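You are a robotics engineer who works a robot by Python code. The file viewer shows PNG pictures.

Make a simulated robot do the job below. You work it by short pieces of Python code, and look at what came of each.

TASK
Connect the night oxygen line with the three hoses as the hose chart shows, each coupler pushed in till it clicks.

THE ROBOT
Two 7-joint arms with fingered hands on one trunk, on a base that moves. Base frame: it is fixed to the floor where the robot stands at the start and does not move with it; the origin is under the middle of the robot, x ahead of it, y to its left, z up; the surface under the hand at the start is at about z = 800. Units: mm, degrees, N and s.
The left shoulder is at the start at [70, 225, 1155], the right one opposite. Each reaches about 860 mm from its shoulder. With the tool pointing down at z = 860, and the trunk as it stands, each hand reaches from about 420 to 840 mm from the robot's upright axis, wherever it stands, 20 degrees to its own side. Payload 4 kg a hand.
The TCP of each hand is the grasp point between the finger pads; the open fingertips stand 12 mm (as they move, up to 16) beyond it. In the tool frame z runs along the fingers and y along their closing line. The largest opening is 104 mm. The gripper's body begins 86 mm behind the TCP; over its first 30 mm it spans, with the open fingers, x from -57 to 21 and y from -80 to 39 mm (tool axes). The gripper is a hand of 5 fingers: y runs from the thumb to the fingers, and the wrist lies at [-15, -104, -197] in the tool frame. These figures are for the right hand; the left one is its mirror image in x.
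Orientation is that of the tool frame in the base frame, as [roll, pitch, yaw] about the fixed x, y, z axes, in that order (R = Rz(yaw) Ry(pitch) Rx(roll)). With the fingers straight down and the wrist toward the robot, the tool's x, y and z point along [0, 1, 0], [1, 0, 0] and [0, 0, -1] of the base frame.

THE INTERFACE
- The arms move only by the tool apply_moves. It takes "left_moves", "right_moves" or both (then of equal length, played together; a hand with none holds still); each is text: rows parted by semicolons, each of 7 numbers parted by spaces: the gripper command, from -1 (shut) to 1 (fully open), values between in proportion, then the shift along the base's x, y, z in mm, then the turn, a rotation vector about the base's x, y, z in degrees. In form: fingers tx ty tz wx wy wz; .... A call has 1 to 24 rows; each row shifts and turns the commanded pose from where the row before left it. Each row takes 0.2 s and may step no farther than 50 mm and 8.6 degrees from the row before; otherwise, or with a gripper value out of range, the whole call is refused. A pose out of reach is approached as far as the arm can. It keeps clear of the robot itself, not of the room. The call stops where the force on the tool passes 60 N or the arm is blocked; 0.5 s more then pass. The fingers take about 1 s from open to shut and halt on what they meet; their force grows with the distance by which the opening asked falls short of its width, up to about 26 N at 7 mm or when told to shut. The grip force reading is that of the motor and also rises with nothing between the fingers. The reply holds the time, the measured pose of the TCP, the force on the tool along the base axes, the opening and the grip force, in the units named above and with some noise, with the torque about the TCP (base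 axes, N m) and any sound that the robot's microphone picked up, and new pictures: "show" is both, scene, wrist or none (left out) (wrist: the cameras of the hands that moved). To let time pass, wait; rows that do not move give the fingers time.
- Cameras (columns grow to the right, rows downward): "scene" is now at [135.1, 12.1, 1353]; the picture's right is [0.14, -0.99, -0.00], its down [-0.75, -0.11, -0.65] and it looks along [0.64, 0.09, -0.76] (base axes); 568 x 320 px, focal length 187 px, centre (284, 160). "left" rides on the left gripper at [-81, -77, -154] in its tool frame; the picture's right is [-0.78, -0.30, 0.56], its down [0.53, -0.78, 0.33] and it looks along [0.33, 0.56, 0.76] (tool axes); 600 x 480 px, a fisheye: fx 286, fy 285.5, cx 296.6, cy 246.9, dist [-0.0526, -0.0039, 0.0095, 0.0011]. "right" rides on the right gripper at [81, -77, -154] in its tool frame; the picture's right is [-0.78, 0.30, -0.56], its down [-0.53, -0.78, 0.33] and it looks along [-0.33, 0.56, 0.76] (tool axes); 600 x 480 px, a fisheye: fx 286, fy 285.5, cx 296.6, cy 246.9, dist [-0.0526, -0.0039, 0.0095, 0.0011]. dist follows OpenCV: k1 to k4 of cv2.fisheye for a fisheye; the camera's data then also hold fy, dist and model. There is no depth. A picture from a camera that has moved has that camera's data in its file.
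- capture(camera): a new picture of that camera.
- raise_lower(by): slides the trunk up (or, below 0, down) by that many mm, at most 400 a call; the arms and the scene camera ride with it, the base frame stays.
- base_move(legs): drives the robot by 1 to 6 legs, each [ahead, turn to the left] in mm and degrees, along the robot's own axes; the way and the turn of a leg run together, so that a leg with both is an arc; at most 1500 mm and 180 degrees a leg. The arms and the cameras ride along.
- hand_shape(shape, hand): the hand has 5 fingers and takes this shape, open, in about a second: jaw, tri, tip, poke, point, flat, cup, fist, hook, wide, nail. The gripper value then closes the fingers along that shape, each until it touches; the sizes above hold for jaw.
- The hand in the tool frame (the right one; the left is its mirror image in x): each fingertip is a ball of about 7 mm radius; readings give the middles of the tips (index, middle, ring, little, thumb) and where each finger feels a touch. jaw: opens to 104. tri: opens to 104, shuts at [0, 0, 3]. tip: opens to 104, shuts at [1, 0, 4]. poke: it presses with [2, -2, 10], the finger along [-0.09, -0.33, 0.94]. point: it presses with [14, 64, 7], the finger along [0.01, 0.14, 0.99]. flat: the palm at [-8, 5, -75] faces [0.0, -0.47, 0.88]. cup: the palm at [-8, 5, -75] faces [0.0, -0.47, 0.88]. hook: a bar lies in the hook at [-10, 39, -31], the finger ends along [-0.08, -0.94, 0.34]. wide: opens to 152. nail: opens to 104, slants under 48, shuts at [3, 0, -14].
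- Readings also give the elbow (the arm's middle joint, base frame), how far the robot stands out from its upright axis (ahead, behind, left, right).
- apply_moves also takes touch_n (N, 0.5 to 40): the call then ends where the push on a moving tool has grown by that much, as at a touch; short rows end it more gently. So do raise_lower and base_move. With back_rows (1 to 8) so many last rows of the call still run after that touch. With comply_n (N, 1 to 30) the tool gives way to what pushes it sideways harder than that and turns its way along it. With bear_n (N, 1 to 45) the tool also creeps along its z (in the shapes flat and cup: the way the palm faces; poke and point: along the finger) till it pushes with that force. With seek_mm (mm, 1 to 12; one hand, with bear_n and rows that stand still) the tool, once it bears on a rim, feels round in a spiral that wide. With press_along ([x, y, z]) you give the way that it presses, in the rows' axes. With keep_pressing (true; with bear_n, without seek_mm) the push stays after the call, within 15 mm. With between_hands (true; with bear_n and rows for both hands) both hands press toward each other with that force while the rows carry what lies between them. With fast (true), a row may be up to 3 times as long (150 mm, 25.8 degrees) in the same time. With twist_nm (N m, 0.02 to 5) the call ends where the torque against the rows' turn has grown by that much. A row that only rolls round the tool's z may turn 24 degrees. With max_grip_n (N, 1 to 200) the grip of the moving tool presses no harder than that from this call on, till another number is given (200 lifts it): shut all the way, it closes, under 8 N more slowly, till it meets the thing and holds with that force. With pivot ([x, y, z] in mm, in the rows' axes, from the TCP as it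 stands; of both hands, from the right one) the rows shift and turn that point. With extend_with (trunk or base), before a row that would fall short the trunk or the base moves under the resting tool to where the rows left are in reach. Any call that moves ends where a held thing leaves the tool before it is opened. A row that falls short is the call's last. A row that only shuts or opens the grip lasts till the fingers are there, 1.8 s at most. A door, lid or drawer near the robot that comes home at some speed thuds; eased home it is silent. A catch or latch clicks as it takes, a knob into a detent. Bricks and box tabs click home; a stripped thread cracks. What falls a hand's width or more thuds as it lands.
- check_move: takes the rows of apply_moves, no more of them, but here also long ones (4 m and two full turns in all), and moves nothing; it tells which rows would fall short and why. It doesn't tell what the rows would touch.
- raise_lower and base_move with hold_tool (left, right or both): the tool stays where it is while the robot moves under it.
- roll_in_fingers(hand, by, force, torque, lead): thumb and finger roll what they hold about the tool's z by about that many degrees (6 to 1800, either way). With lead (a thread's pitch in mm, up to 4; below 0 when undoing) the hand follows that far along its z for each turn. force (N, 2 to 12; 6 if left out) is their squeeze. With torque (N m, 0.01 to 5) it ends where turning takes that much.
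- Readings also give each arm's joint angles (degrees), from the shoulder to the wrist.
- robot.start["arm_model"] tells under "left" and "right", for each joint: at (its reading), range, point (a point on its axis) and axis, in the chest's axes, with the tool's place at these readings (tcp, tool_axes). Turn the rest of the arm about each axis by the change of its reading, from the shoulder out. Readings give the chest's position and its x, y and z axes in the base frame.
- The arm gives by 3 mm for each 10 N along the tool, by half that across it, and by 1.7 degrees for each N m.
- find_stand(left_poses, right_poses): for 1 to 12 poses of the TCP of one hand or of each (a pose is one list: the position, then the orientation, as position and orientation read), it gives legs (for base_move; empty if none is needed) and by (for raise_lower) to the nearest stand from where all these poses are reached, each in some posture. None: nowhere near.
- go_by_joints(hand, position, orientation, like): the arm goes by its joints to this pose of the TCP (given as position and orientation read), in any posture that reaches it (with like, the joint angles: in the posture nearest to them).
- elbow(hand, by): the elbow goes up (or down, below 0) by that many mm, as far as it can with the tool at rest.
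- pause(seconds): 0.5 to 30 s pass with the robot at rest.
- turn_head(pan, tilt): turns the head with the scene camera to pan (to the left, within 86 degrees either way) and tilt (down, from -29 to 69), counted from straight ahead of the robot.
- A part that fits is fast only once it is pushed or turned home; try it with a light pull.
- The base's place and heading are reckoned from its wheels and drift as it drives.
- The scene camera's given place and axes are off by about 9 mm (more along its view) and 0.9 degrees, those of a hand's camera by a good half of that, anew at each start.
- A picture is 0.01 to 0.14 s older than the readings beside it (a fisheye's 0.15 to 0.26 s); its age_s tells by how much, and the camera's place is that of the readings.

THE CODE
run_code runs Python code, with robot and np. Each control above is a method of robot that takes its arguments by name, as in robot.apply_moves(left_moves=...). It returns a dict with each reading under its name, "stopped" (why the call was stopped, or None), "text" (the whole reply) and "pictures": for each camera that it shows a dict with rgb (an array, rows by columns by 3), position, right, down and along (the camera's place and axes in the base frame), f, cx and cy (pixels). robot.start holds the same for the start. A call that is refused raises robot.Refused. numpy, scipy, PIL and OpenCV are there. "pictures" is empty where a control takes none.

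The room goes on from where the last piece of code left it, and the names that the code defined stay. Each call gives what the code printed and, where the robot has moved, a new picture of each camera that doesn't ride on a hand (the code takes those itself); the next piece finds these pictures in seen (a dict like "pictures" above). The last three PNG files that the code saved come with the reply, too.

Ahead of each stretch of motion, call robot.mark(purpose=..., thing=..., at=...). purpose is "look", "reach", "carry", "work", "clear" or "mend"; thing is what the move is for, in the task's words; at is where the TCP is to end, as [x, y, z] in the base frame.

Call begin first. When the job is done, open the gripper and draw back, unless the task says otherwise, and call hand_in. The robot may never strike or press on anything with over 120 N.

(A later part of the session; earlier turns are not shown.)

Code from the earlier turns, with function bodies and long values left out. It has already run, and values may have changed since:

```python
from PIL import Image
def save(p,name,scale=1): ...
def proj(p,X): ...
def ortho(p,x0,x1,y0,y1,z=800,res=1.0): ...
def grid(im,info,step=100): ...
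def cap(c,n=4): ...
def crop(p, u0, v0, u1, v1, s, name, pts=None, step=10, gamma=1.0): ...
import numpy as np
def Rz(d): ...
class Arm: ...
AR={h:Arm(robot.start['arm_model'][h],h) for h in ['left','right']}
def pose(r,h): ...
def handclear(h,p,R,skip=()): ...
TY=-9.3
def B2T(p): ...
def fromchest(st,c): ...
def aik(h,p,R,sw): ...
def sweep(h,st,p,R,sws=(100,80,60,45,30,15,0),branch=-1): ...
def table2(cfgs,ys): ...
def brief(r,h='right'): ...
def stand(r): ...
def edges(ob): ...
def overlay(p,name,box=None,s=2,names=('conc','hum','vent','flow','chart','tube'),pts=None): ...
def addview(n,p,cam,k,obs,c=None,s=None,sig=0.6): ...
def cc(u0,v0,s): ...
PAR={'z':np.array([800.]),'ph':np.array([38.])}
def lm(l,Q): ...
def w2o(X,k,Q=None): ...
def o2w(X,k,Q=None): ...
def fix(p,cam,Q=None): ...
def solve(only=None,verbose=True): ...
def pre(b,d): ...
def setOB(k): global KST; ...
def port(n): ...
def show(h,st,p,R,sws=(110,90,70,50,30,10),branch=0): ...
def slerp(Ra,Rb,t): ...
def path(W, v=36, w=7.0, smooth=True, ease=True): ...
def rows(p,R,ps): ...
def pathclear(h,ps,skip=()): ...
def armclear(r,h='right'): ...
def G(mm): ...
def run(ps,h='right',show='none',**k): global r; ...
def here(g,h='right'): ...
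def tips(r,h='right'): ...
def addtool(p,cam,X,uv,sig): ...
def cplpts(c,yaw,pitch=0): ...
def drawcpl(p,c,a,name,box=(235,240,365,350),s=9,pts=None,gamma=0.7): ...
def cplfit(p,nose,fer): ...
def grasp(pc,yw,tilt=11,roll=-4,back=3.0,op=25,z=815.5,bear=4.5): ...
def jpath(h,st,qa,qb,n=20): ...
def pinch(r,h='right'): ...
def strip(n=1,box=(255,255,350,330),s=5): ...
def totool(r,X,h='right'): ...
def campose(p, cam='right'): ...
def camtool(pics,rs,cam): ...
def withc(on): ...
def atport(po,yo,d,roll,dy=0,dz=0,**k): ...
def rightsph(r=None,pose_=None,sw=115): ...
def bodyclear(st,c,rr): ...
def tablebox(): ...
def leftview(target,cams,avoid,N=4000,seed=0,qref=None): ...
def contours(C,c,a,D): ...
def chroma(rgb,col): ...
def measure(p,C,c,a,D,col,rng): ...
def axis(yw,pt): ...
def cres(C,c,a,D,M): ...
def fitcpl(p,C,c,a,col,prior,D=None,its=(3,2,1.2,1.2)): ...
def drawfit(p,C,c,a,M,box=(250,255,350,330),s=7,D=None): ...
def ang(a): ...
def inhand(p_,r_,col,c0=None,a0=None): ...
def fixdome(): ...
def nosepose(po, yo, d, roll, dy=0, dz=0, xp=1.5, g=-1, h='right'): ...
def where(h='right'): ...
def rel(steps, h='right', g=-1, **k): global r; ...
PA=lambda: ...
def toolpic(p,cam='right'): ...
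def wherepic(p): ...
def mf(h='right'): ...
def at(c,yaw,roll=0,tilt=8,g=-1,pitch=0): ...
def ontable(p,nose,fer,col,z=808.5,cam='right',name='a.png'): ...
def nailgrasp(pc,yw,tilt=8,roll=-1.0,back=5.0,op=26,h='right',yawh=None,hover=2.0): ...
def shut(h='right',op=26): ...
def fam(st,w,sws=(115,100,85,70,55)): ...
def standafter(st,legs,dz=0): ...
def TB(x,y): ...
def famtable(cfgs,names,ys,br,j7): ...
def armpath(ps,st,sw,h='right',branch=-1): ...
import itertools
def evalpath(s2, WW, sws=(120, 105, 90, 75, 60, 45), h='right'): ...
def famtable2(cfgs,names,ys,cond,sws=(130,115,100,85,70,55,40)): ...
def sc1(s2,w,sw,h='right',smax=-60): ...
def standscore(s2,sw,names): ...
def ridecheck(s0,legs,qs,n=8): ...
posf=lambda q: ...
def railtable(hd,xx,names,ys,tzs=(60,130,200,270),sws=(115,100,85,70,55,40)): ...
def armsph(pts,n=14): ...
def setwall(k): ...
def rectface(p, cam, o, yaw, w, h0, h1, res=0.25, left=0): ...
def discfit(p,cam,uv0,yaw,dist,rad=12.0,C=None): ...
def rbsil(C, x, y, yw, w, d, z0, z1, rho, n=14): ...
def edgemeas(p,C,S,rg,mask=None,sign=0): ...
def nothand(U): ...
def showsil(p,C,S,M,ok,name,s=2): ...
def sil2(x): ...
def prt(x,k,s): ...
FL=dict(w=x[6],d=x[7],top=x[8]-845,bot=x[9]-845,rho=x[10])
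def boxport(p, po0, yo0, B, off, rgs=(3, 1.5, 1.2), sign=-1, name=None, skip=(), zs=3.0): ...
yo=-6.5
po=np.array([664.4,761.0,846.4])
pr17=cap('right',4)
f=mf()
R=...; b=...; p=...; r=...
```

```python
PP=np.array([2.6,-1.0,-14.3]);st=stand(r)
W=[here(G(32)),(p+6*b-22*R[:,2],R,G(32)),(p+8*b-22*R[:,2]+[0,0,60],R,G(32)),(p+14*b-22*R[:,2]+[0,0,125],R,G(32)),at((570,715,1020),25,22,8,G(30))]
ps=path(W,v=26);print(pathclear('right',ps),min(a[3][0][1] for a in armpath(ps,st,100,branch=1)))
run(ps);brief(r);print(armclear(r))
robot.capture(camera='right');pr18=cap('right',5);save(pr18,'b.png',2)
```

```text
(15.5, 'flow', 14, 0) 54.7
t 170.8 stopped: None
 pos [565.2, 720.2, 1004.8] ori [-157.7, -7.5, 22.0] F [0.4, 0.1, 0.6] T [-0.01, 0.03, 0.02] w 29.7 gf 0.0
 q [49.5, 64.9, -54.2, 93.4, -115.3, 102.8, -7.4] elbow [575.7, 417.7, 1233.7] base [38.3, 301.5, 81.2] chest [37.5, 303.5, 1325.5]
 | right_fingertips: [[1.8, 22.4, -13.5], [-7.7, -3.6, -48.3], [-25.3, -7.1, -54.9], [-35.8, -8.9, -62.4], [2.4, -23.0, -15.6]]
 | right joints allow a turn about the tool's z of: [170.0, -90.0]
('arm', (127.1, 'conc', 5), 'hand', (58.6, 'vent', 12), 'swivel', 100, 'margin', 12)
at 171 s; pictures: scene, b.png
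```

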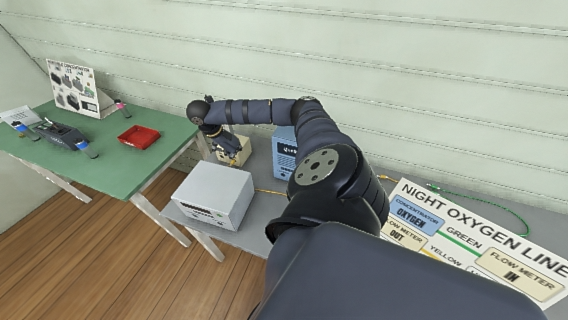

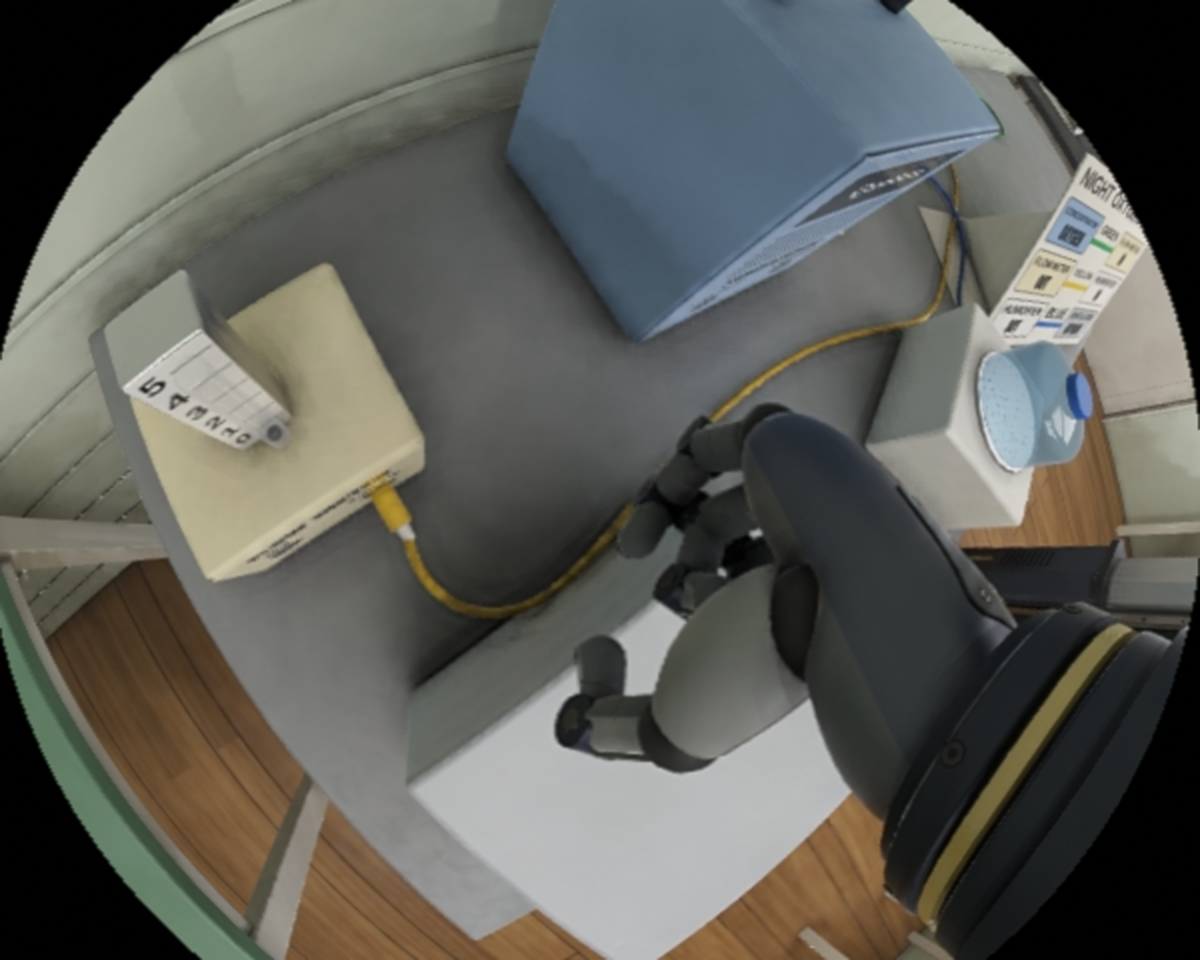

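```python
st=stand(r);cb=np.array([640,248,809.])
for yw in (100,112):
  print('hand yaw',yw,[handclear('right',*at(cb-5*axis(np.radians(yw),0),yw,ro,8)[:2])[:2] for ro in (-6,0,7)])
  for dd in (-400,-320,-240,-160,-80,0,80):
    row=''
    for tz in (170,230,285):
        s2=(*standafter(st,[[dd,0]])[:3],tz);b=(-9,0,0,np.zeros(7))
        for ro in (-6,0,7):
            w=at(cb-5*axis(np.radians(yw),0),yw,ro,8)
            for o in sweep('right',s2,*w[:2],sws=(115,100,85,70,55,40),branch=0):
                q=o[3];sc=min(o[1],o[2],abs(q[5])*1.5)
                if q[4]+q[6]<-130 and sc>b[0]: b=(sc,ro,o[0],q)
        row+=' | %3d %3d/%2d@%-3d %s'%(tz,*b[:3],b[3].round().astype(int).tolist())
    print(dd,row)
```

```text
hand yaw 100 [(27.8, 'chart'), (37.5, 'chart'), (50.6, 'chart')]
-400  | 170   3/ 7@40  [68, 67, -128, 72, -139, 30, -51] | 230   9/ 7@40  [51, 60, -114, 57, -139, 25, -52] | 285  16/ 7@40  [40, 49, -106, 38, -131, 18, -61]
-320  | 170   7/ 7@40  [54, 79, -115, 84, -155, 32, -42] | 230   5/ 7@40  [35, 70, -99, 71, -159, 29, -40] | 285   5/ 7@55  [15, 59, -69, 56, -158, 26, -56]
-240  | 170  -3/ 7@40  [-31, 83, -31, 92, -167, 33, -41] | 230  -3/ 7@55  [-25, 68, -28, 79, -167, 32, -56] | 285   0/ 7@100 [-22, 38, 6, 65, -165, 32, -104]
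-160  | 170  -1/ 0@115 [-41, 19, 39, 98, -165, 43, -128] | 230   3/ 7@115 [-35, 22, 35, 84, -158, 40, -134] | 285   5/ 7@115 [-29, 22, 31, 70, -159, 31, -135]
-80  | 170  11/ 0@115 [-44, 8, 50, 98, -153, 39, -149] | 230  16/ 7@115 [-39, 13, 47, 85, -147, 38, -154] | 285  15/ 7@100 [-39, 21, 33, 71, -148, 24, -142]
0  | 170  12/-6@100 [-52, 4, 52, 95, -142, 23, -159] | 230  11/ 0@85  [-54, 15, 38, 82, -148, 16, -141] | 285  14/ 7@70  [-51, 28, 23, 68, -143, 10, -131]
80  | 170  -2/-6@70  [-68, 11, 41, 88, -131, 4, -153] | 230   0/ 7@55  [-67, 27, 26, 75, -104, 5, -164] | 285  12/-6@55  [-54, 22, 20, 59, -123, -14, -154]
hand yaw 112 [(14.7, 'chart'), (28.3, 'chart'), (45.8, 'chart')]
-400  | 170  -8/ 7@40  [65, 69, -125, 70, -143, 22, -60] | 230  -4/ 7@40  [48, 61, -111, 56, -144, 17, -60] | 285   2/ 7@40  [37, 49, -103, 35, -130, 10, -76]
-320  | 170  -2/ 7@40  [46, 80, -107, 82, -161, 24, -50] | 230  -2/ 7@40  [30, 71, -93, 69, -166, 21, -46] | 285  -4/ 7@55  [12, 59, -64, 53, -160, 17, -67]
-240  | 170  -9/ 0@0   [0, 0, 0, 0, 0, 0, 0] | 230  -9/ 0@0   [0, 0, 0, 0, 0, 0, 0] | 285  -9/ 0@0   [0, 0, 0, 0, 0, 0, 0]
-160  | 170  -9/ 0@0   [0, 0, 0, 0, 0, 0, 0] | 230  -9/ 0@0   [0, 0, 0, 0, 0, 0, 0] | 285   0/ 7@115 [-29, 23, 33, 67, -142, 29, -162]
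-80  | 170  -3/ 7@115 [-43, 13, 53, 93, -134, 46, -171] | 230   0/ 7@100 [-45, 21, 40, 81, -132, 30, -165] | 285   7/ 7@70  [-46, 37, 13, 68, -142, 10, -132]
0  | 170  -1/ 7@85  [-62, 19, 45, 90, -116, 29, -173] | 230   1/ 7@55  [-64, 36, 21, 78, -127, 5, -143] | 285  10/ 7@40  [-54, 44, 0, 64, -103, -7, -157]
80  | 170  -7/-6@55  [-74, 20, 32, 82, -163, -9, -119] | 230   2/-6@55  [-64, 22, 26, 69, -159, -15, -125] | 285  11/-6@40  [-54, 30, 8, 52, -134, -25, -140]
at 171 s; pictures: none, as the robot has not moved
```

```python
robot.mark(purpose='reach',thing='blue hose coupler',at=[636,245,795])
W=[here(G(30)),at((548,640,1015),78,10,8,G(28))]
ps=path(W,v=26,w=7.8);print(pathclear('right',ps));print(armpath(ps,st,100,branch=1)[-1])
p,R=pose(r,'right');print(robot.check_move(right_moves=rows(p,R,ps))['text'].split('\n')[0])
run(ps);brief(r);print(armclear(r))
robot.capture(camera='right');pr19=cap('right',6);save(pr19,'b.png',2)
```

```text
(58.7, 'vent', 12, 0)
(7, [546.0, 640.0, 1001.0], (61.9, 'conc'), [(15, 115.6, [7.0, 71.0, -19.0, 119.0, -137.0, 100.0, -52.0])])
every row is in reach
t 172.9 stopped: None
 pos [545.0, 640.9, 999.9] ori [-169.7, -7.6, 76.6] F [-0.4, -0.4, 0.5] T [0.03, -0.02, -0.04] w 28.2 gf 0.0
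 q [43.0, 81.7, -62.0, 119.2, -129.2, 90.5, -43.2] elbow [595.4, 340.3, 1284.5] base [38.3, 301.5, 81.2] chest [37.7, 303.6, 1325.5]
 | right_fingertips: [[2.2, 21.1, -14.1], [-7.7, -3.6, -48.3], [-25.3, -7.1, -54.9], [-35.8, -8.9, -62.4], [2.6, -22.5, -14.8]]
 | right joints allow a turn about the tool's z of: [360.0, -210.0]
('arm', (158.9, 'handle', 5), 'hand', (62.5, 'vent', 15), 'swivel', 85, 'margin', 24)
at 173 s; pictures: scene, b.png
```

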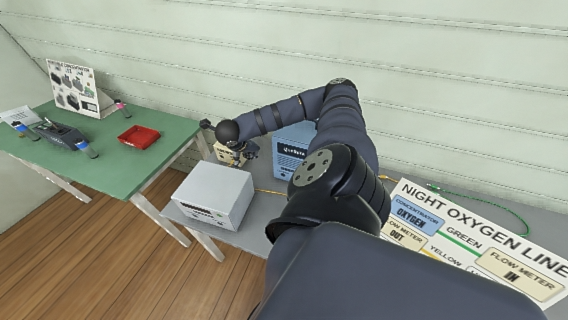

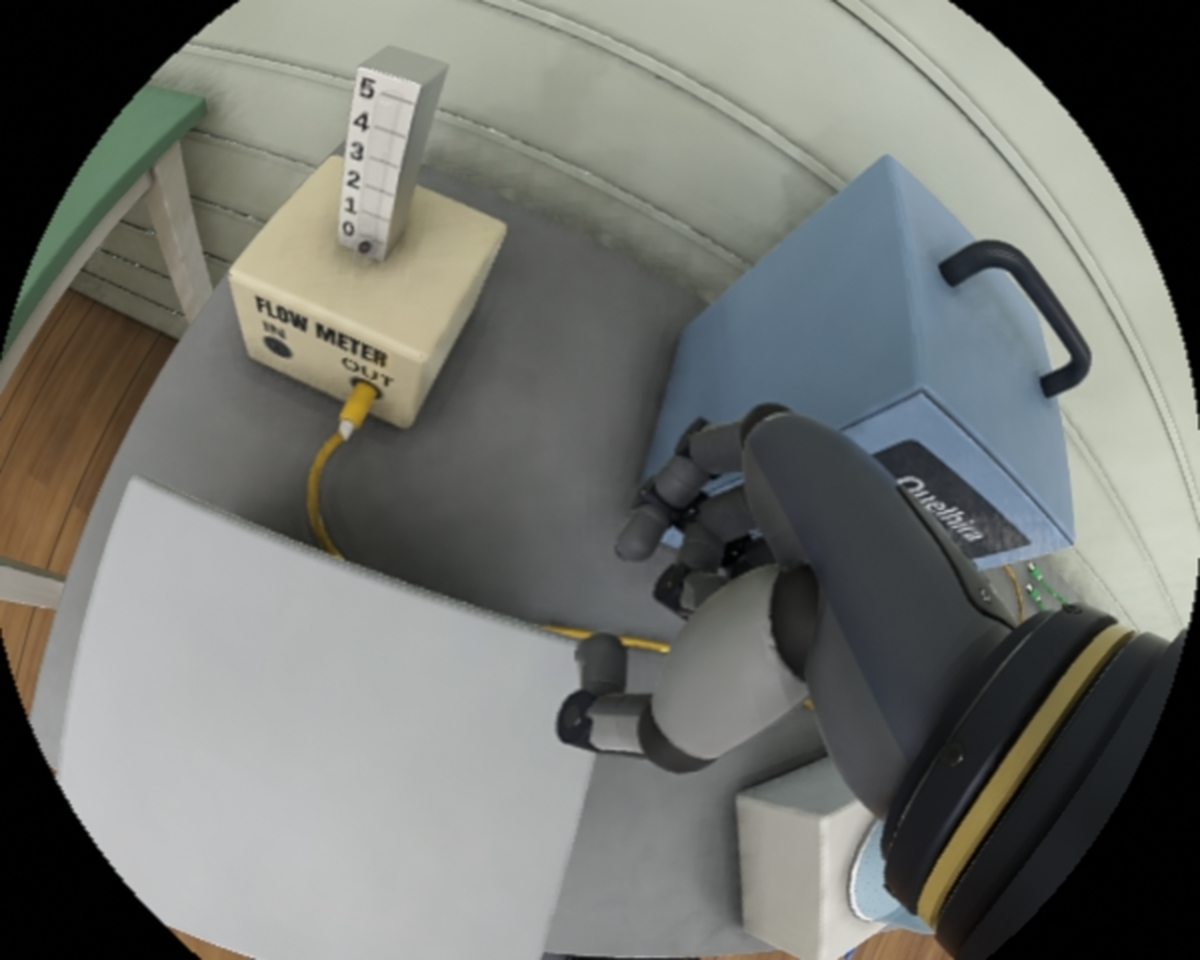

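```python
HY=TY+PAR['st3'][2];sh=np.array([30,15,0])
cb=np.array([640,248,809.]);pv,yv=port('ventR');print(pv,yv)
SETS={'pick':[(cb-5*axis(np.radians(y),0),y,ro,8) for y in (100,) for ro in (-3,6)],
 'gap':[(np.array((470,190,990))+sh,y,ro,ti) for y in (45,75) for ro in (0,25) for ti in (8,-10)],
 'fr1':[(np.array((270,170,920))+sh,y,ro,ti) for y in (20,60) for ro in (0,25) for ti in (8,-15)],
 'fr2':[(np.array((200,300,890))+sh,y,ro,ti) for y in (0,40) for ro in (0,25) for ti in (8,-15)],
 'fr3':[(np.array((210,470,870))+sh,y,ro,ti) for y in (0,30) for ro in (10,35) for ti in (8,)],
 'vR':[(pv-[40,0,0],yv,ro,8) for ro in (25,38)]}
SW={k:[(a,at(*a)) for a in v] for k,v in SETS.items()}
SW={k:[x for x in v if handclear('right',*x[1][:2])[0]>15] for k,v in SW.items()};print({k:len(v) for k,v in SW.items()})
res=[]
for hd,xx,yy,tz,sw in itertools.product((50,62,75,88,100),(-40,-80,-120,-160),(0,60,120,180,240,300,360),(220,280),(55,70,85,100)):
    s2=(*TB(xx,yy),hd+HY,tz);e=standscore(s2,sw,['pick','gap','fr1','fr2','fr3'])
    if len(e)==5: res.append((min(a[0] for a in e),hd,xx,yy,tz,sw,[round(a[0]) for a in e],[round(standscore((*s2[:3],t2),90,['vR'])[0][0]) for t2 in (130,tz)],e[0][1].round().astype(int).tolist()))
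res.sort(key=lambda a:-a[0])
for a in res[:30]: print(round(a[0]),a[1:])
print(B2T(o2w([*st[:2],0],3)),st[2]-HY)
```

```text
[352.3 677.3 844.6] -2.2701383395647614
{'pick': 2, 'gap': 8, 'fr1': 8, 'fr2': 8, 'fr3': 4, 'vR': 2}
19 (50, -160, 300, 220, 70, [19, 43, 21, 23, 19], [36, 29], [34, 55, -73, 44, -100, 16, -150])
19 (50, -120, 240, 280, 100, [19, 30, 26, 37, 28], [22, -99], [27, 38, -46, 33, -124, 19, -151])
19 (100, -160, 0, 220, 70, [19, 23, 21, 36, 46], [29, -99], [-15, 58, -11, 30, -93, 18, -149])
19 (50, -120, 240, 280, 85, [19, 37, 28, 37, 28], [22, -99], [31, 40, -63, 33, -117, 15, -144])
18 (62, -120, 240, 280, 85, [18, 35, 25, 34, 33], [40, 26], [8, 49, -35, 44, -126, 16, -138])
18 (62, -120, 240, 280, 100, [18, 27, 19, 31, 27], [40, 26], [5, 44, -19, 44, -130, 20, -150])
18 (50, -120, 180, 280, 85, [18, 39, 33, 36, 31], [3, -99], [39, 30, -72, 20, -105, 15, -150])
18 (50, -120, 180, 280, 100, [18, 30, 28, 41, 33], [3, -99], [37, 29, -56, 20, -117, 18, -153])
18 (50, -160, 240, 220, 70, [18, 41, 23, 23, 21], [24, 14], [42, 48, -83, 40, -104, 17, -140])
18 (62, -160, 300, 220, 70, [18, 21, 18, 29, 20], [42, 43], [2, 62, -37, 51, -103, 15, -151])
18 (50, -120, 300, 280, 85, [18, 36, 25, 33, 27], [32, 20], [22, 45, -52, 38, -112, 15, -154])
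17 (50, -160, 300, 220, 85, [17, 38, 21, 24, 31], [36, 29], [26, 52, -52, 44, -109, 22, -155])
17 (62, -160, 240, 220, 70, [17, 25, 21, 27, 23], [44, 36], [16, 61, -53, 50, -114, 17, -135])
17 (88, -160, 120, 220, 70, [17, 23, 20, 38, 34], [44, 46], [-25, 59, -6, 47, -112, 17, -135])
17 (75, -120, 180, 280, 100, [17, 24, 18, 31, 27], [43, 32], [-8, 44, -1, 45, -132, 21, -146])
17 (75, -120, 180, 280, 85, [18, 17, 17, 34, 35], [43, 32], [-7, 49, -16, 45, -130, 16, -134])
17 (50, -160, 180, 220, 70, [17, 35, 28, 24, 22], [-99, -99], [49, 40, -90, 31, -99, 18, -141])
17 (88, -160, 0, 220, 55, [17, 51, 29, 20, 21], [-99, -99], [19, 61, -64, 31, -91, 15, -132])
17 (88, -120, 0, 280, 85, [17, 32, 34, 49, 47], [-99, -99], [15, 46, -33, 19, -110, 16, -142])
17 (88, -120, 0, 280, 100, [17, 30, 29, 41, 37], [-99, -99], [13, 44, -17, 19, -121, 18, -146])
17 (75, -120, 60, 280, 70, [17, 48, 33, 31, 28], [-99, -99], [26, 47, -64, 28, -118, 14, -120])
17 (100, -160, 0, 220, 55, [17, 32, 28, 35, 24], [29, -99], [-13, 61, -27, 30, -77, 14, -150])
17 (62, -120, 120, 280, 85, [17, 39, 32, 42, 36], [-99, -99], [31, 39, -61, 28, -123, 17, -130])
17 (88, -120, 60, 280, 85, [17, 17, 23, 40, 39], [44, -99], [-4, 49, -15, 35, -126, 17, -131])
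17 (88, -120, 120, 280, 85, [18, 17, 17, 34, 35], [43, 27], [-17, 47, 0, 41, -125, 16, -139])
17 (62, -120, 180, 280, 85, [17, 37, 27, 38, 33], [29, -99], [20, 46, -49, 39, -130, 17, -129])
17 (75, -160, 180, 220, 70, [17, 21, 22, 35, 28], [44, 46], [-7, 62, -27, 51, -118, 17, -130])
17 (88, -120, 60, 280, 100, [17, 24, 22, 40, 31], [44, -99], [-5, 45, 0, 35, -132, 20, -141])
16 (50, -160, 240, 220, 85, [16, 41, 23, 29, 34], [24, 14], [35, 47, -63, 40, -114, 22, -145])
16 (75, -120, 120, 280, 70, [16, 30, 31, 34, 27], [40, -99], [12, 53, -49, 39, -131, 14, -112])
[ -6.1 302.1] 88.18807803943332
at 173 s; pictures: none, as the robot has not moved
```

```python
st=stand(r);tgt=(*TB(-120,170),73+HY,280)
d=np.array(tgt[:2])-st[:2];hm=np.degrees(np.arctan2(-d[1],-d[0]))
legs=[[0,float(hm-st[2])],[float(-np.linalg.norm(d)),0],[0,float(tgt[2]-hm)]];print(legs,tgt)
qs={'right':np.array(r['right_joint angles']),'left':np.array(r['left_joint angles'])}
cl=ridecheck((*st[:3],280),legs,qs,n=20);print(cl,fromchest(tgt,AR['right'].fk(qs['right'])[0]))
for yw in (92,100,108):
    print(yw);show('right',tgt,*at(cb-5*axis(np.radians(yw),0),yw,2,8)[:2],sws=(105,90,75),branch=1)
if cl[0]>35:
    r=robot.raise_lower(by=280-st[3]);r=robot.base_move(legs=legs);brief(r)
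    robot.capture(camera='right');pr20=cap('right',6);ps20=cap('scene',6);overlay(fix(pr20,'right'),'a.png',s=2);save(ps20,'b.png',2)
```

```text
[[0, -38.978480988188856], [-174.63456184622333, 0], [0, 23.784739310865753]] (np.float64(-91.41382305239635), np.float64(186.01236932390856), np.float64(66.10975596196013), 280)
(38.1, 'handle') [ 487.4  376.9 1110. ]
92
   sw 105 margin 3 clear 32.2 [  -5.   41.   -4.   48. -161.   24. -115.]
   sw 90 margin 3 clear 32.2 [  -4.   47.  -18.   48. -161.   22.  -99.]
   sw 75 margin 0 clear 33.4 [   0.   52.  -35.   48. -164.   20.  -82.]
100
   sw 105 margin 18 clear 21.1 [  -5.   42.   -2.   46. -146.   19. -137.]
   sw 90 margin 15 clear 21.0 [  -4.   47.  -17.   46. -149.   16. -120.]
   sw 75 margin 8 clear 22.1 [  -0.   52.  -34.   46. -156.   13.  -98.]
108
   sw 105 margin 5 clear 11.2 [  -4.   42.   -1.   42. -123.   17. -167.]
   sw 90 margin 17 clear 11.1 [  -3.   47.  -16.   42. -121.   12. -155.]
   sw 75 margin 35 clear 12.2 [   0.   52.  -33.   42. -124.    7. -137.]
t 179.6 stopped: None
 pos [489.3, 377.6, 1107.3] ori [-170.0, -7.7, 60.9] F [0.0, 0.3, 0.9] T [-0.02, 0.04, 0.0] w 28.0 gf 0.0
 q [43.6, 81.7, -62.6, 119.3, -129.3, 90.7, -42.9] elbow [458.5, 75.8, 1395.1] base [-89.2, 193.4, 65.6] chest [-91.3, 190.4, 1433.9]
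 | right_fingertips: [[2.2, 21.1, -14.1], [-7.7, -3.6, -48.3], [-25.3, -7.1, -54.9], [-35.8, -8.9, -62.4], [2.6, -22.5, -14.8]]
at 180 s; pictures: scene, a.png, b.png
```

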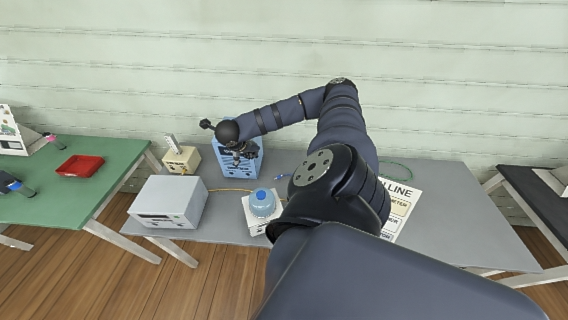

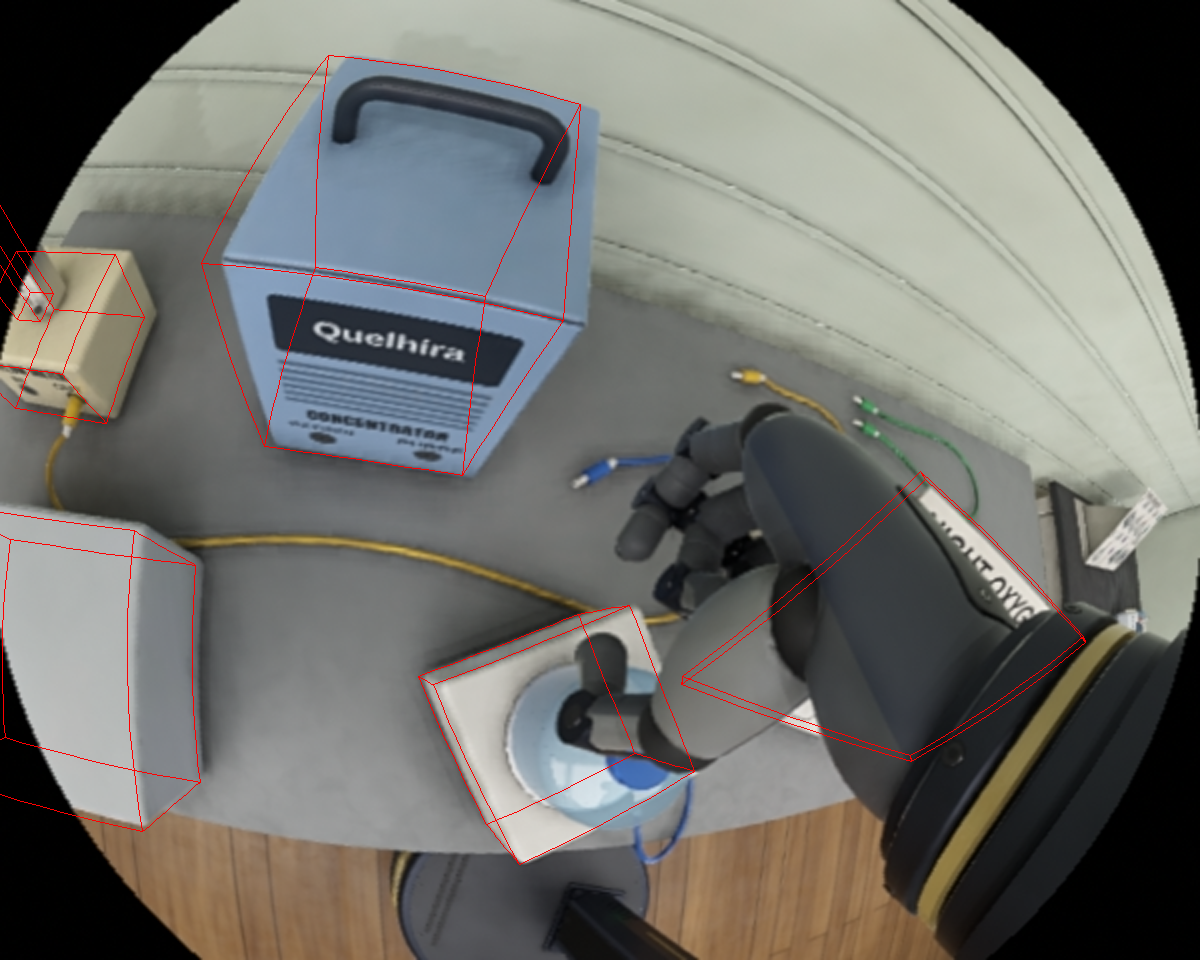

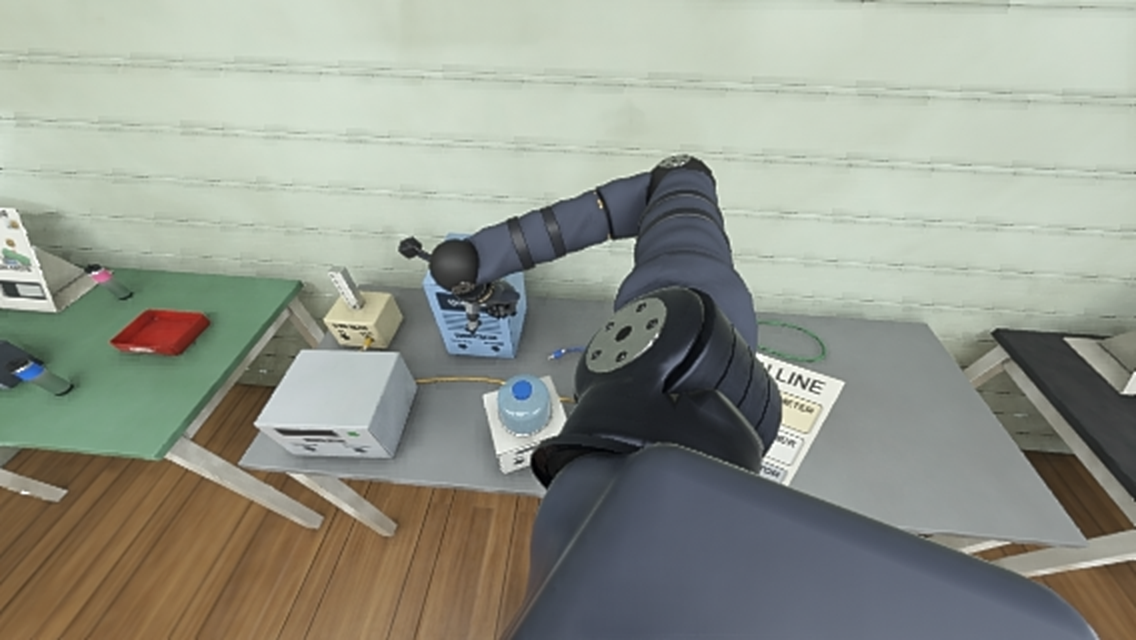

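```python
addview('r20',pr20,'right',4,{'conc.FTR':(585,324),'conc.FTL':(223,259),'conc.BTR':(599,111),'conc.BTL':(347,57),'conc.FBR':(474,476),'conc.FBL':(271,446),'hum.BTL':(424,674),'hum.BTR':(636,606),'hum.FTL':(524,863),'vent.BTR':(141,524),'vent.FTR':(147,824),'flow.BTR':(128,250),'flow.FBR':(116,420),'chartTR':(1087,640),'conc.pL':(322,437.5),'conc.pR':(428,455.5)},s=2,sig=0.9)
solve(only=['st4'],verbose=False);print(PAR['st4']);setOB(4);fixdome();setwall(4);HY=TY+PAR['st4'][2]
st=stand(r);print(B2T(o2w([*st[:2],0],4)),st[2]-HY)
overlay(fix(pr20,'right'),'a.png',s=2)
cb,yb=ontable(pr20,(575/2,486/2),(615/2,462/2),'blue',z=808,name='c.png')
im,info=ortho(fix(pr20,'right'),450,850,-50,450,z=806,res=0.5);Image.fromarray(grid(im,info,50)).save('b.png')
print(w2o(PAR['pt_chartTL'],4))
```

```text
[-9.1 18.7  1.4]
[-117.1  172.3] 73.44556649874654
coupler [635.2 240.  808. ] [120.    0.1] 0.24 74 | by size [645.4 225.8 776.5] 0.12
[ 557.4   87.7 1064.4]
at 180 s; pictures: a.png, c.png, b.png
```

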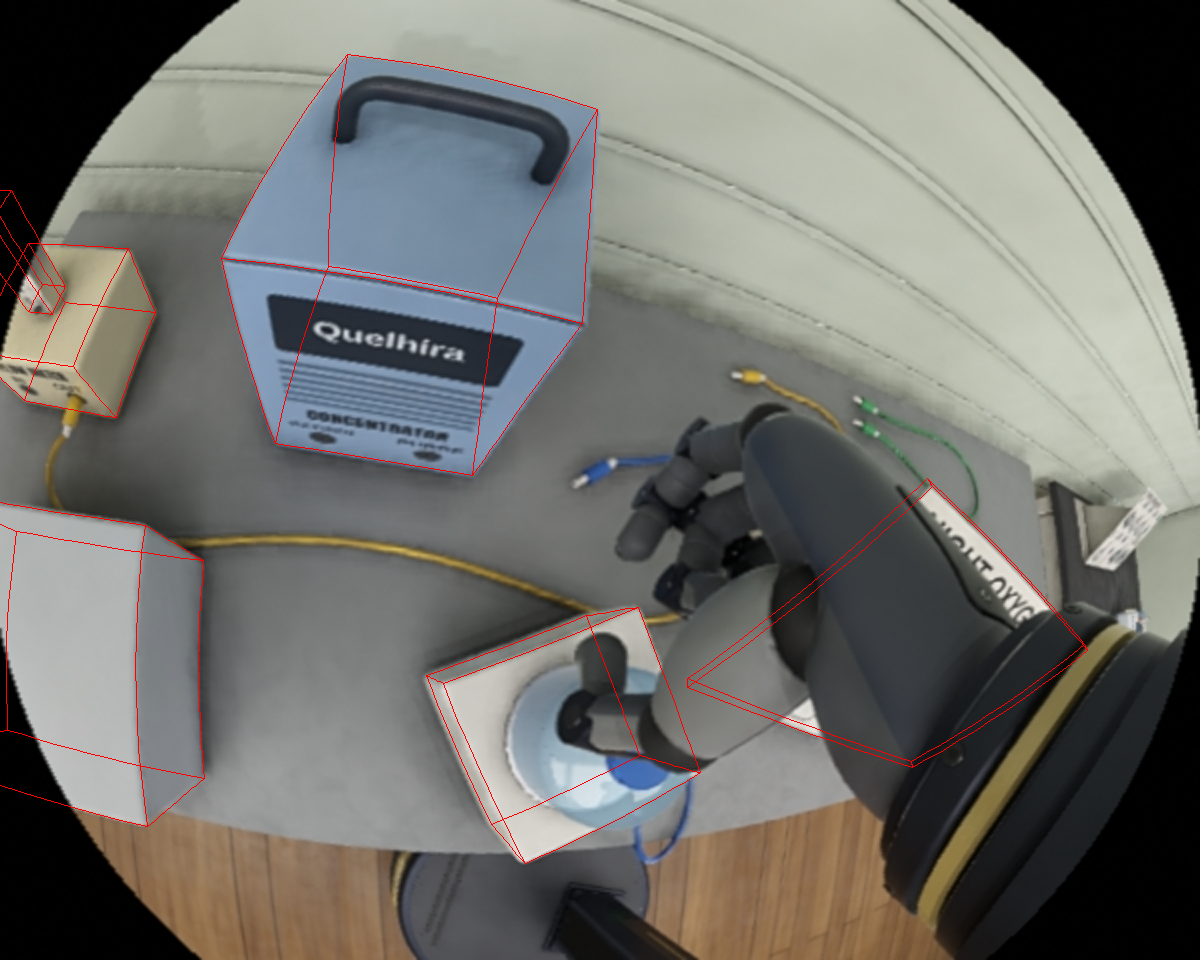

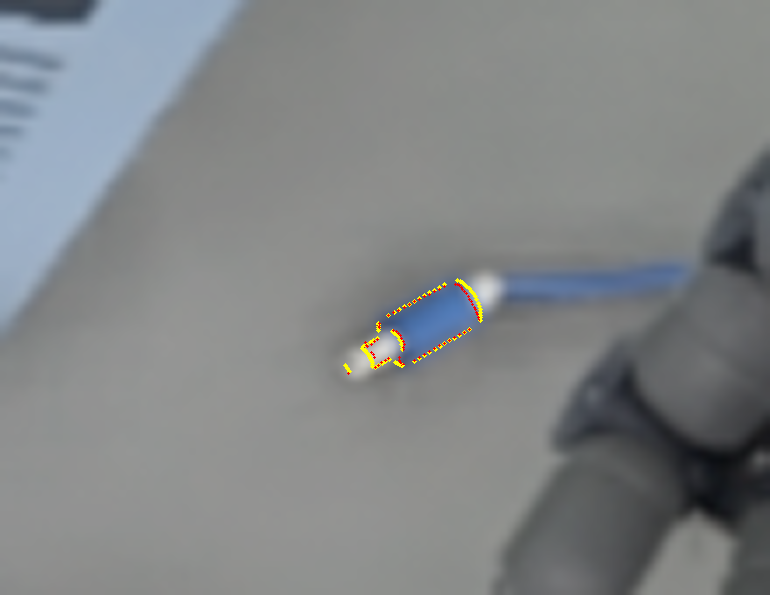

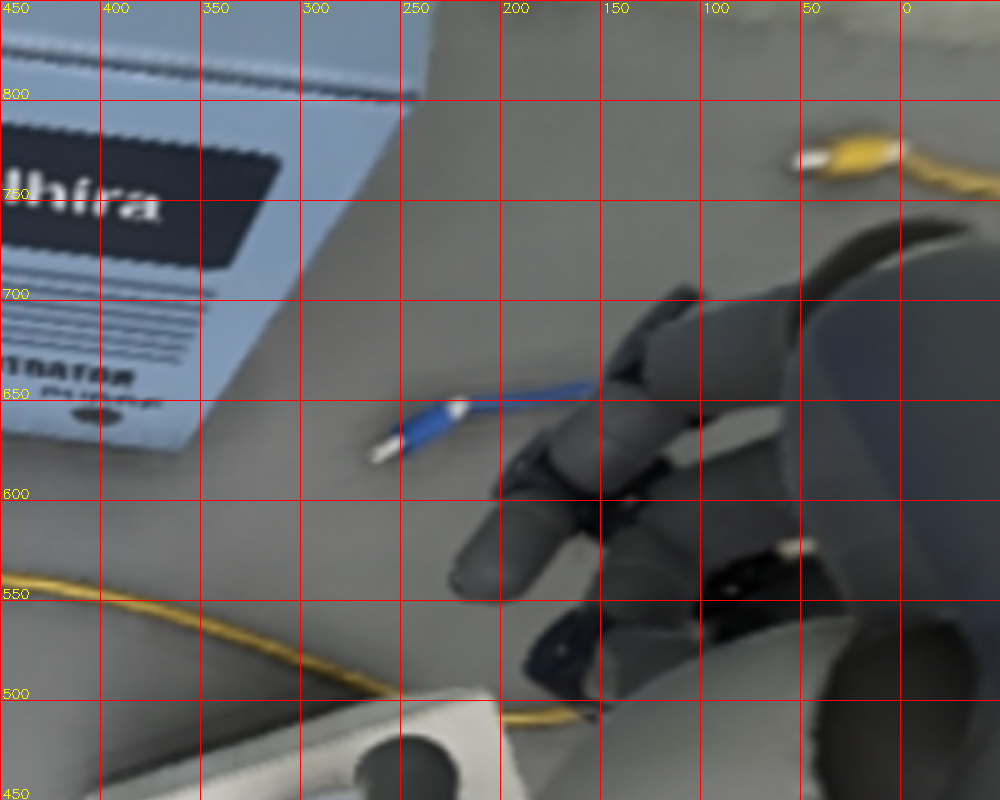

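```python
cb=np.array([635.2,240,809.])
for yw in (100,104,108):
  for ro in (0,4,7):
    for ti in (6,):
        w=at(cb-5*axis(np.radians(118),0),yw,ro,ti);print(yw,ro,ti,handclear('right',*w[:2])[:2],' | '.join('%d m%d c%d %s'%(o[0],o[1],o[2],o[3].round().astype(int).tolist()) for o in sweep('right',st,*w[:2],sws=(105,95,85,70),branch=1)))
for z in (1050,980,920,860):
    w=at((632,240,z),100,7,7);print(z,handclear('right',*w[:2])[:2],' | '.join('%d m%d c%d %s'%(o[0],o[1],o[2],o[3].round().astype(int).tolist()) for o in sweep('right',st,*w[:2],sws=(105,95,85),branch=1)))
```

```text
100 0 6 (43.5, 'chart') 105 m7 c25 [-8, 41, -1, 49, -157, 20, -128] | 95 m4 c25 [-7, 45, -10, 49, -160, 18, -116] | 85 m0 c25 [-6, 49, -21, 49, -164, 17, -102] | 70 m-8 c27 [-1, 54, -38, 49, -172, 15, -79]
100 4 6 (50.8, 'chart') 105 m18 c27 [-6, 42, -2, 47, -146, 23, -138] | 95 m18 c27 [-5, 46, -11, 47, -145, 20, -129] | 85 m18 c28 [-4, 50, -22, 47, -146, 18, -118] | 70 m13 c30 [1, 55, -39, 47, -150, 15, -99]
100 7 6 (56.6, 'chart') 105 m25 c29 [-4, 43, -3, 46, -138, 25, -144] | 95 m27 c29 [-3, 47, -12, 46, -136, 22, -137] | 85 m29 c29 [-2, 50, -23, 46, -134, 19, -129] | 70 m30 c31 [3, 55, -41, 46, -134, 15, -115]
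104 0 6 (39.1, 'chart') 105 m16 c20 [-8, 41, 0, 48, -148, 17, -141] | 95 m13 c19 [-7, 45, -9, 48, -151, 15, -128] | 85 m7 c20 [-6, 49, -20, 48, -156, 13, -113] | 70 m-6 c21 [-1, 54, -37, 48, -170, 12, -85]
104 4 6 (47.4, 'chart') 105 m22 c23 [-6, 42, -1, 46, -138, 21, -150] | 95 m27 c23 [-5, 46, -11, 46, -137, 18, -141] | 85 m26 c23 [-4, 50, -21, 46, -137, 16, -131] | 70 m21 c25 [1, 55, -39, 46, -143, 12, -111]
104 7 6 (53.9, 'chart') 105 m17 c25 [-4, 43, -2, 44, -132, 24, -155] | 95 m23 c25 [-3, 47, -12, 44, -129, 21, -148] | 85 m30 c25 [-2, 50, -22, 44, -126, 18, -141] | 70 m39 c27 [3, 55, -40, 44, -124, 13, -129]
108 0 6 (35.5, 'chart') 105 m15 c14 [-7, 41, 1, 47, -136, 16, -156] | 95 m26 c14 [-7, 45, -9, 47, -138, 13, -144] | 85 m20 c14 [-6, 49, -19, 47, -144, 11, -129] | 70 m0 c16 [-1, 54, -36, 47, -165, 8, -94]
108 4 6 (44.5, 'chart') 105 m9 c18 [-5, 42, -1, 45, -128, 20, -162] | 95 m17 c18 [-5, 46, -10, 45, -126, 17, -155] | 85 m25 c19 [-3, 50, -21, 45, -125, 14, -146] | 70 m35 c20 [1, 54, -38, 45, -129, 9, -128]
108 7 6 (51.5, 'chart') 105 m6 c22 [-3, 43, -2, 43, -124, 23, -166] | 95 m11 c21 [-3, 47, -12, 43, -120, 20, -160] | 85 m17 c22 [-1, 50, -22, 43, -116, 17, -155] | 70 m26 c23 [3, 55, -40, 43, -111, 12, -146]
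1050 (96.7, 'conc') 105 m28 c157 [-37, 55, 34, 95, -136, 59, -130] | 95 m21 c162 [-45, 60, 34, 95, -133, 53, -124] | 85 m12 c164 [-54, 66, 35, 95, -131, 48, -117]
980 (88.6, 'chart') 105 m23 c102 [-30, 51, 23, 86, -140, 50, -131] | 95 m25 c104 [-34, 57, 19, 86, -138, 46, -124] | 85 m27 c106 [-38, 64, 15, 86, -136, 41, -117]
920 (73.7, 'chart') 105 m21 c63 [-23, 48, 15, 76, -143, 43, -133] | 95 m22 c64 [-25, 54, 8, 76, -141, 39, -125] | 85 m24 c65 [-26, 60, 1, 76, -140, 35, -117]
860 (59.5, 'chart') 105 m20 c41 [-14, 45, 6, 63, -143, 34, -136] | 95 m22 c40 [-15, 50, -3, 63, -142, 31, -128] | 85 m23 c41 [-14, 56, -12, 63, -141, 27, -119]
at 180 s; pictures: none, as the robot has not moved
```

```python
W=[here(G(28)),at((615,250,1085),96,7,7,G(30)),at((636,236,960),103,6,7,G(30)),at((637.5,235.5,862),104,5,7,G(30))]
ps=path(W,v=34,w=7);print(pathclear('right',ps),[a[3][0][:2] for a in armpath(ps,st,95,branch=1)])
p,R=pose(r,'right');t=robot.check_move(right_moves=rows(p,R,ps))['text'].split('\n')[0];print(t)
if t.startswith('every'):
    run(ps);brief(r);print(armclear(r))
    robot.capture(camera='right');pr21=cap('right',5);save(pr21,'b.png',2);a=axis(np.radians(120),0)
    cb2,yb=ontable(pr21,*[tuple(x) for x in proj(fix(pr21,'right'),[cb+25.8*a,cb-18*a])],'blue',z=808.0,name='c.png')
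```

```text
(49.4, 'chart', 0, 13) [(21, 242.7), (25, 239.2), (24, 236.6), (24, 233.5), (19, 219.9), (18, 200.1), (19, 176.9), (23, 149.9), (26, 119.3), (26, 93.0), (25, 69.2), (25, 48.5), (25, 35.8), (25, 31.6)]
every row is in reach
t 182.9 stopped: None
 pos [635.1, 235.2, 848.5] ori [-175.1, -7.0, 103.4] F [0.7, 0.1, 0.4] T [-0.02, 0.02, 0.03] w 29.2 gf 0.0
 q [12.2, 71.0, -69.4, 62.7, -165.0, 12.5, -63.4] elbow [432.1, 66.8, 1312.8] base [-89.2, 193.4, 65.6] chest [-93.3, 192.4, 1433.1]
 | right_fingertips: [[2.6, 23.1, -14.3], [-7.7, -3.6, -48.3], [-25.3, -7.1, -54.9], [-35.8, -8.9, -62.4], [0.9, -22.8, -14.8]]
 | right joints allow a turn about the tool's z of: [90.0, -60.0]
('arm', (42.0, 'chart', 17), 'hand', (49.3, 'chart', 0), 'swivel', 45, 'margin', -1)
coupler [635.4 239.9 808. ] [120.9  -0. ] 0.19 84 | by size [635.3 240.  808.3] 0.16
at 183 s; pictures: scene, b.png, c.png
```

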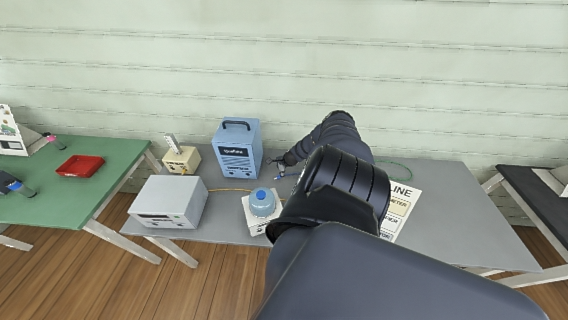

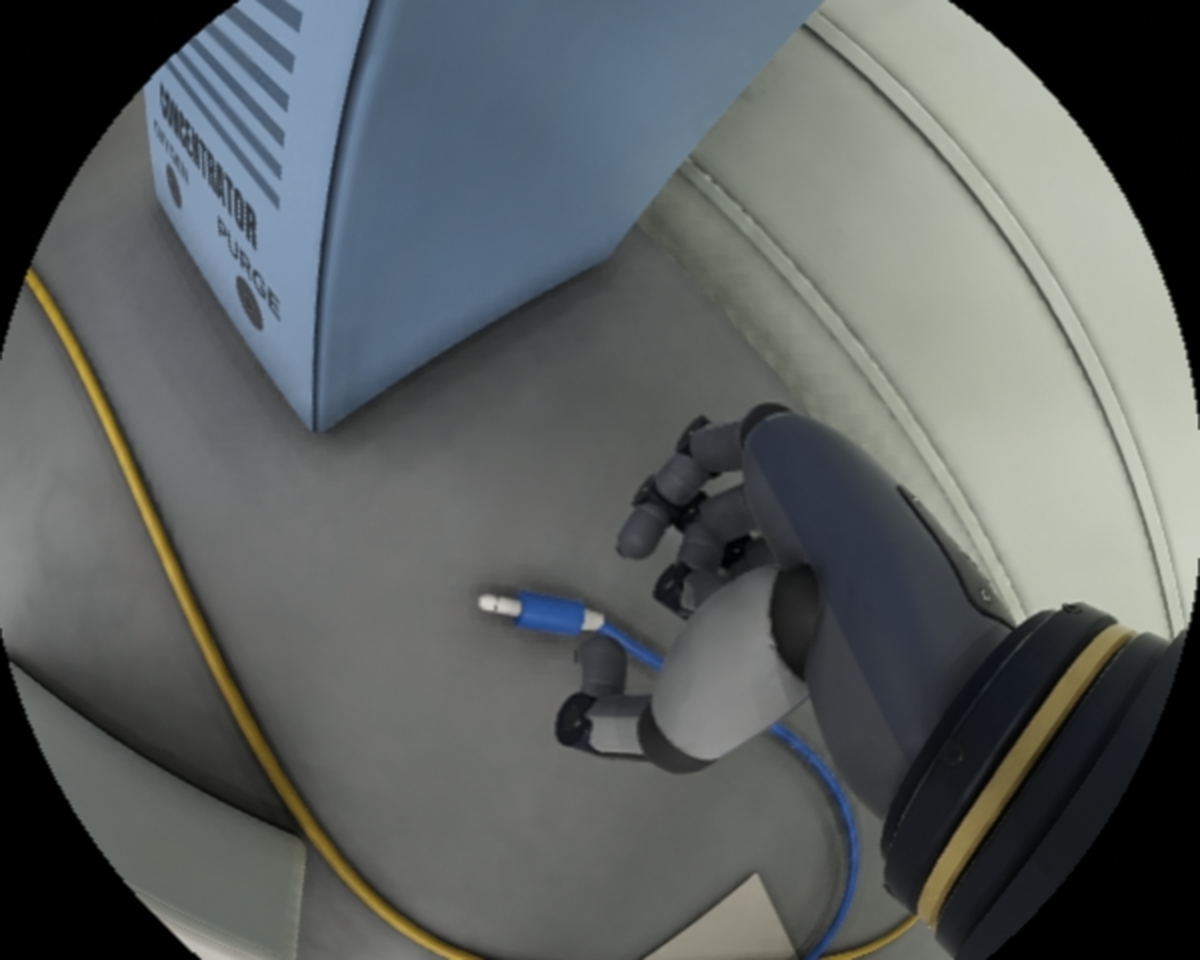

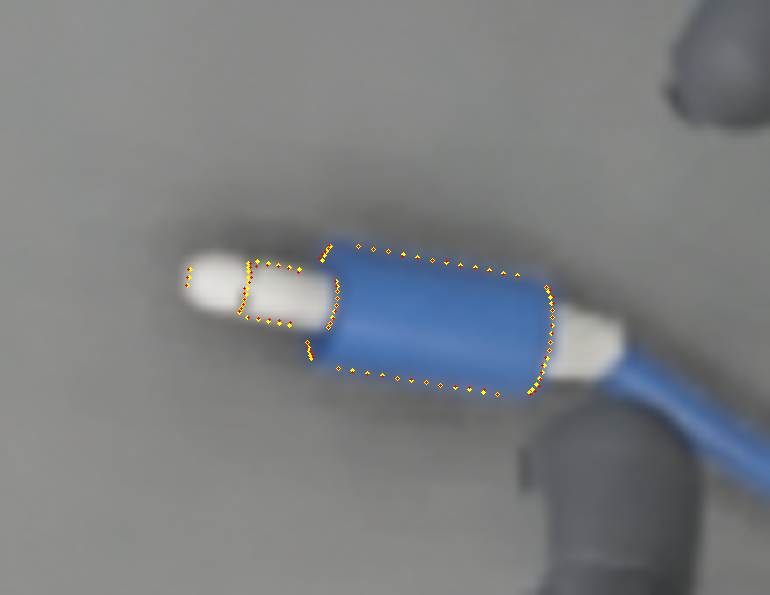

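```python
def elbowto(sw,h='right'):
    global r
    st=stand(r);q=np.array(r[h+'_joint angles']);p,R,pts,_=AR[h].fk(q)
    e=aik(h,p,R,sw)[0][1];dz=float(e[2]-pts[3][2]);print('elbow by',round(dz))
    r=robot.elbow(hand=h,by=dz);print(r['stopped'],armclear(r),r[h+'_joint angles'])
elbowto(86)
```

```text
elbow by -70
None ('arm', (33.6, 'chart', 17), 'hand', (49.5, 'chart', 0), 'swivel', 84, 'margin', 25) [-15.7, 55.5, -9.9, 62.7, -139.2, 23.9, -125.1]
at 185 s; pictures: scene
```

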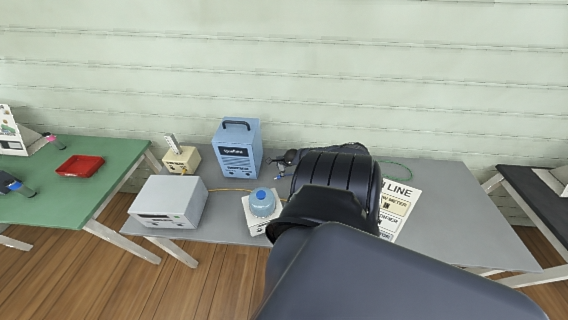

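```python
pc=np.array([635.4,239.9,808.5])+1.5*axis(np.radians(17),0)
nailgrasp(pc,120.9,tilt=7.5,roll=5,back=4.5,op=28,yawh=107,hover=4.0);brief(r);print(armclear(r))
pr22=cap('right',4);crop(pr22,235,240,365,350,8,'b.png')
```

```text
(45.3, 'chart', 0, 3)
off [ 2.  -0.3  1.6]
[0.5, -0.1, 3.2] [[662.4 243.7 806.7]
 [620.4 230.7 811.4]]
t 187.4 stopped: None
 pos [640.6, 236.5, 794.3] ori [-175.2, -7.5, 106.4] F [0.5, -0.1, 3.2] T [0.03, -0.1, -0.03] w 29.1 gf 0.1
 q [0.0, 51.4, -28.8, 41.6, -111.7, 11.6, -152.3] elbow [379.3, 72.5, 1218.6] base [-89.2, 193.4, 65.6] chest [-94.1, 192.4, 1433.6]
 | right_mean force: [-0.04, -0.17, 1.0]
 | right_fingertips: [[2.4, 21.8, -14.1], [-7.7, -3.6, -48.3], [-25.3, -7.1, -54.9], [-35.8, -8.9, -62.4], [2.4, -22.4, -15.1]]
 | right_touch: [[1.8, 21.9, -7.2], -, -, -, -]
 | right joints allow a turn about the tool's z of: [0.0, 0.0]
('arm', (19.8, 'chart', 16), 'hand', (46.3, 'chart', 0), 'swivel', 79, 'margin', 20)
at 187 s; pictures: scene, b.png
```

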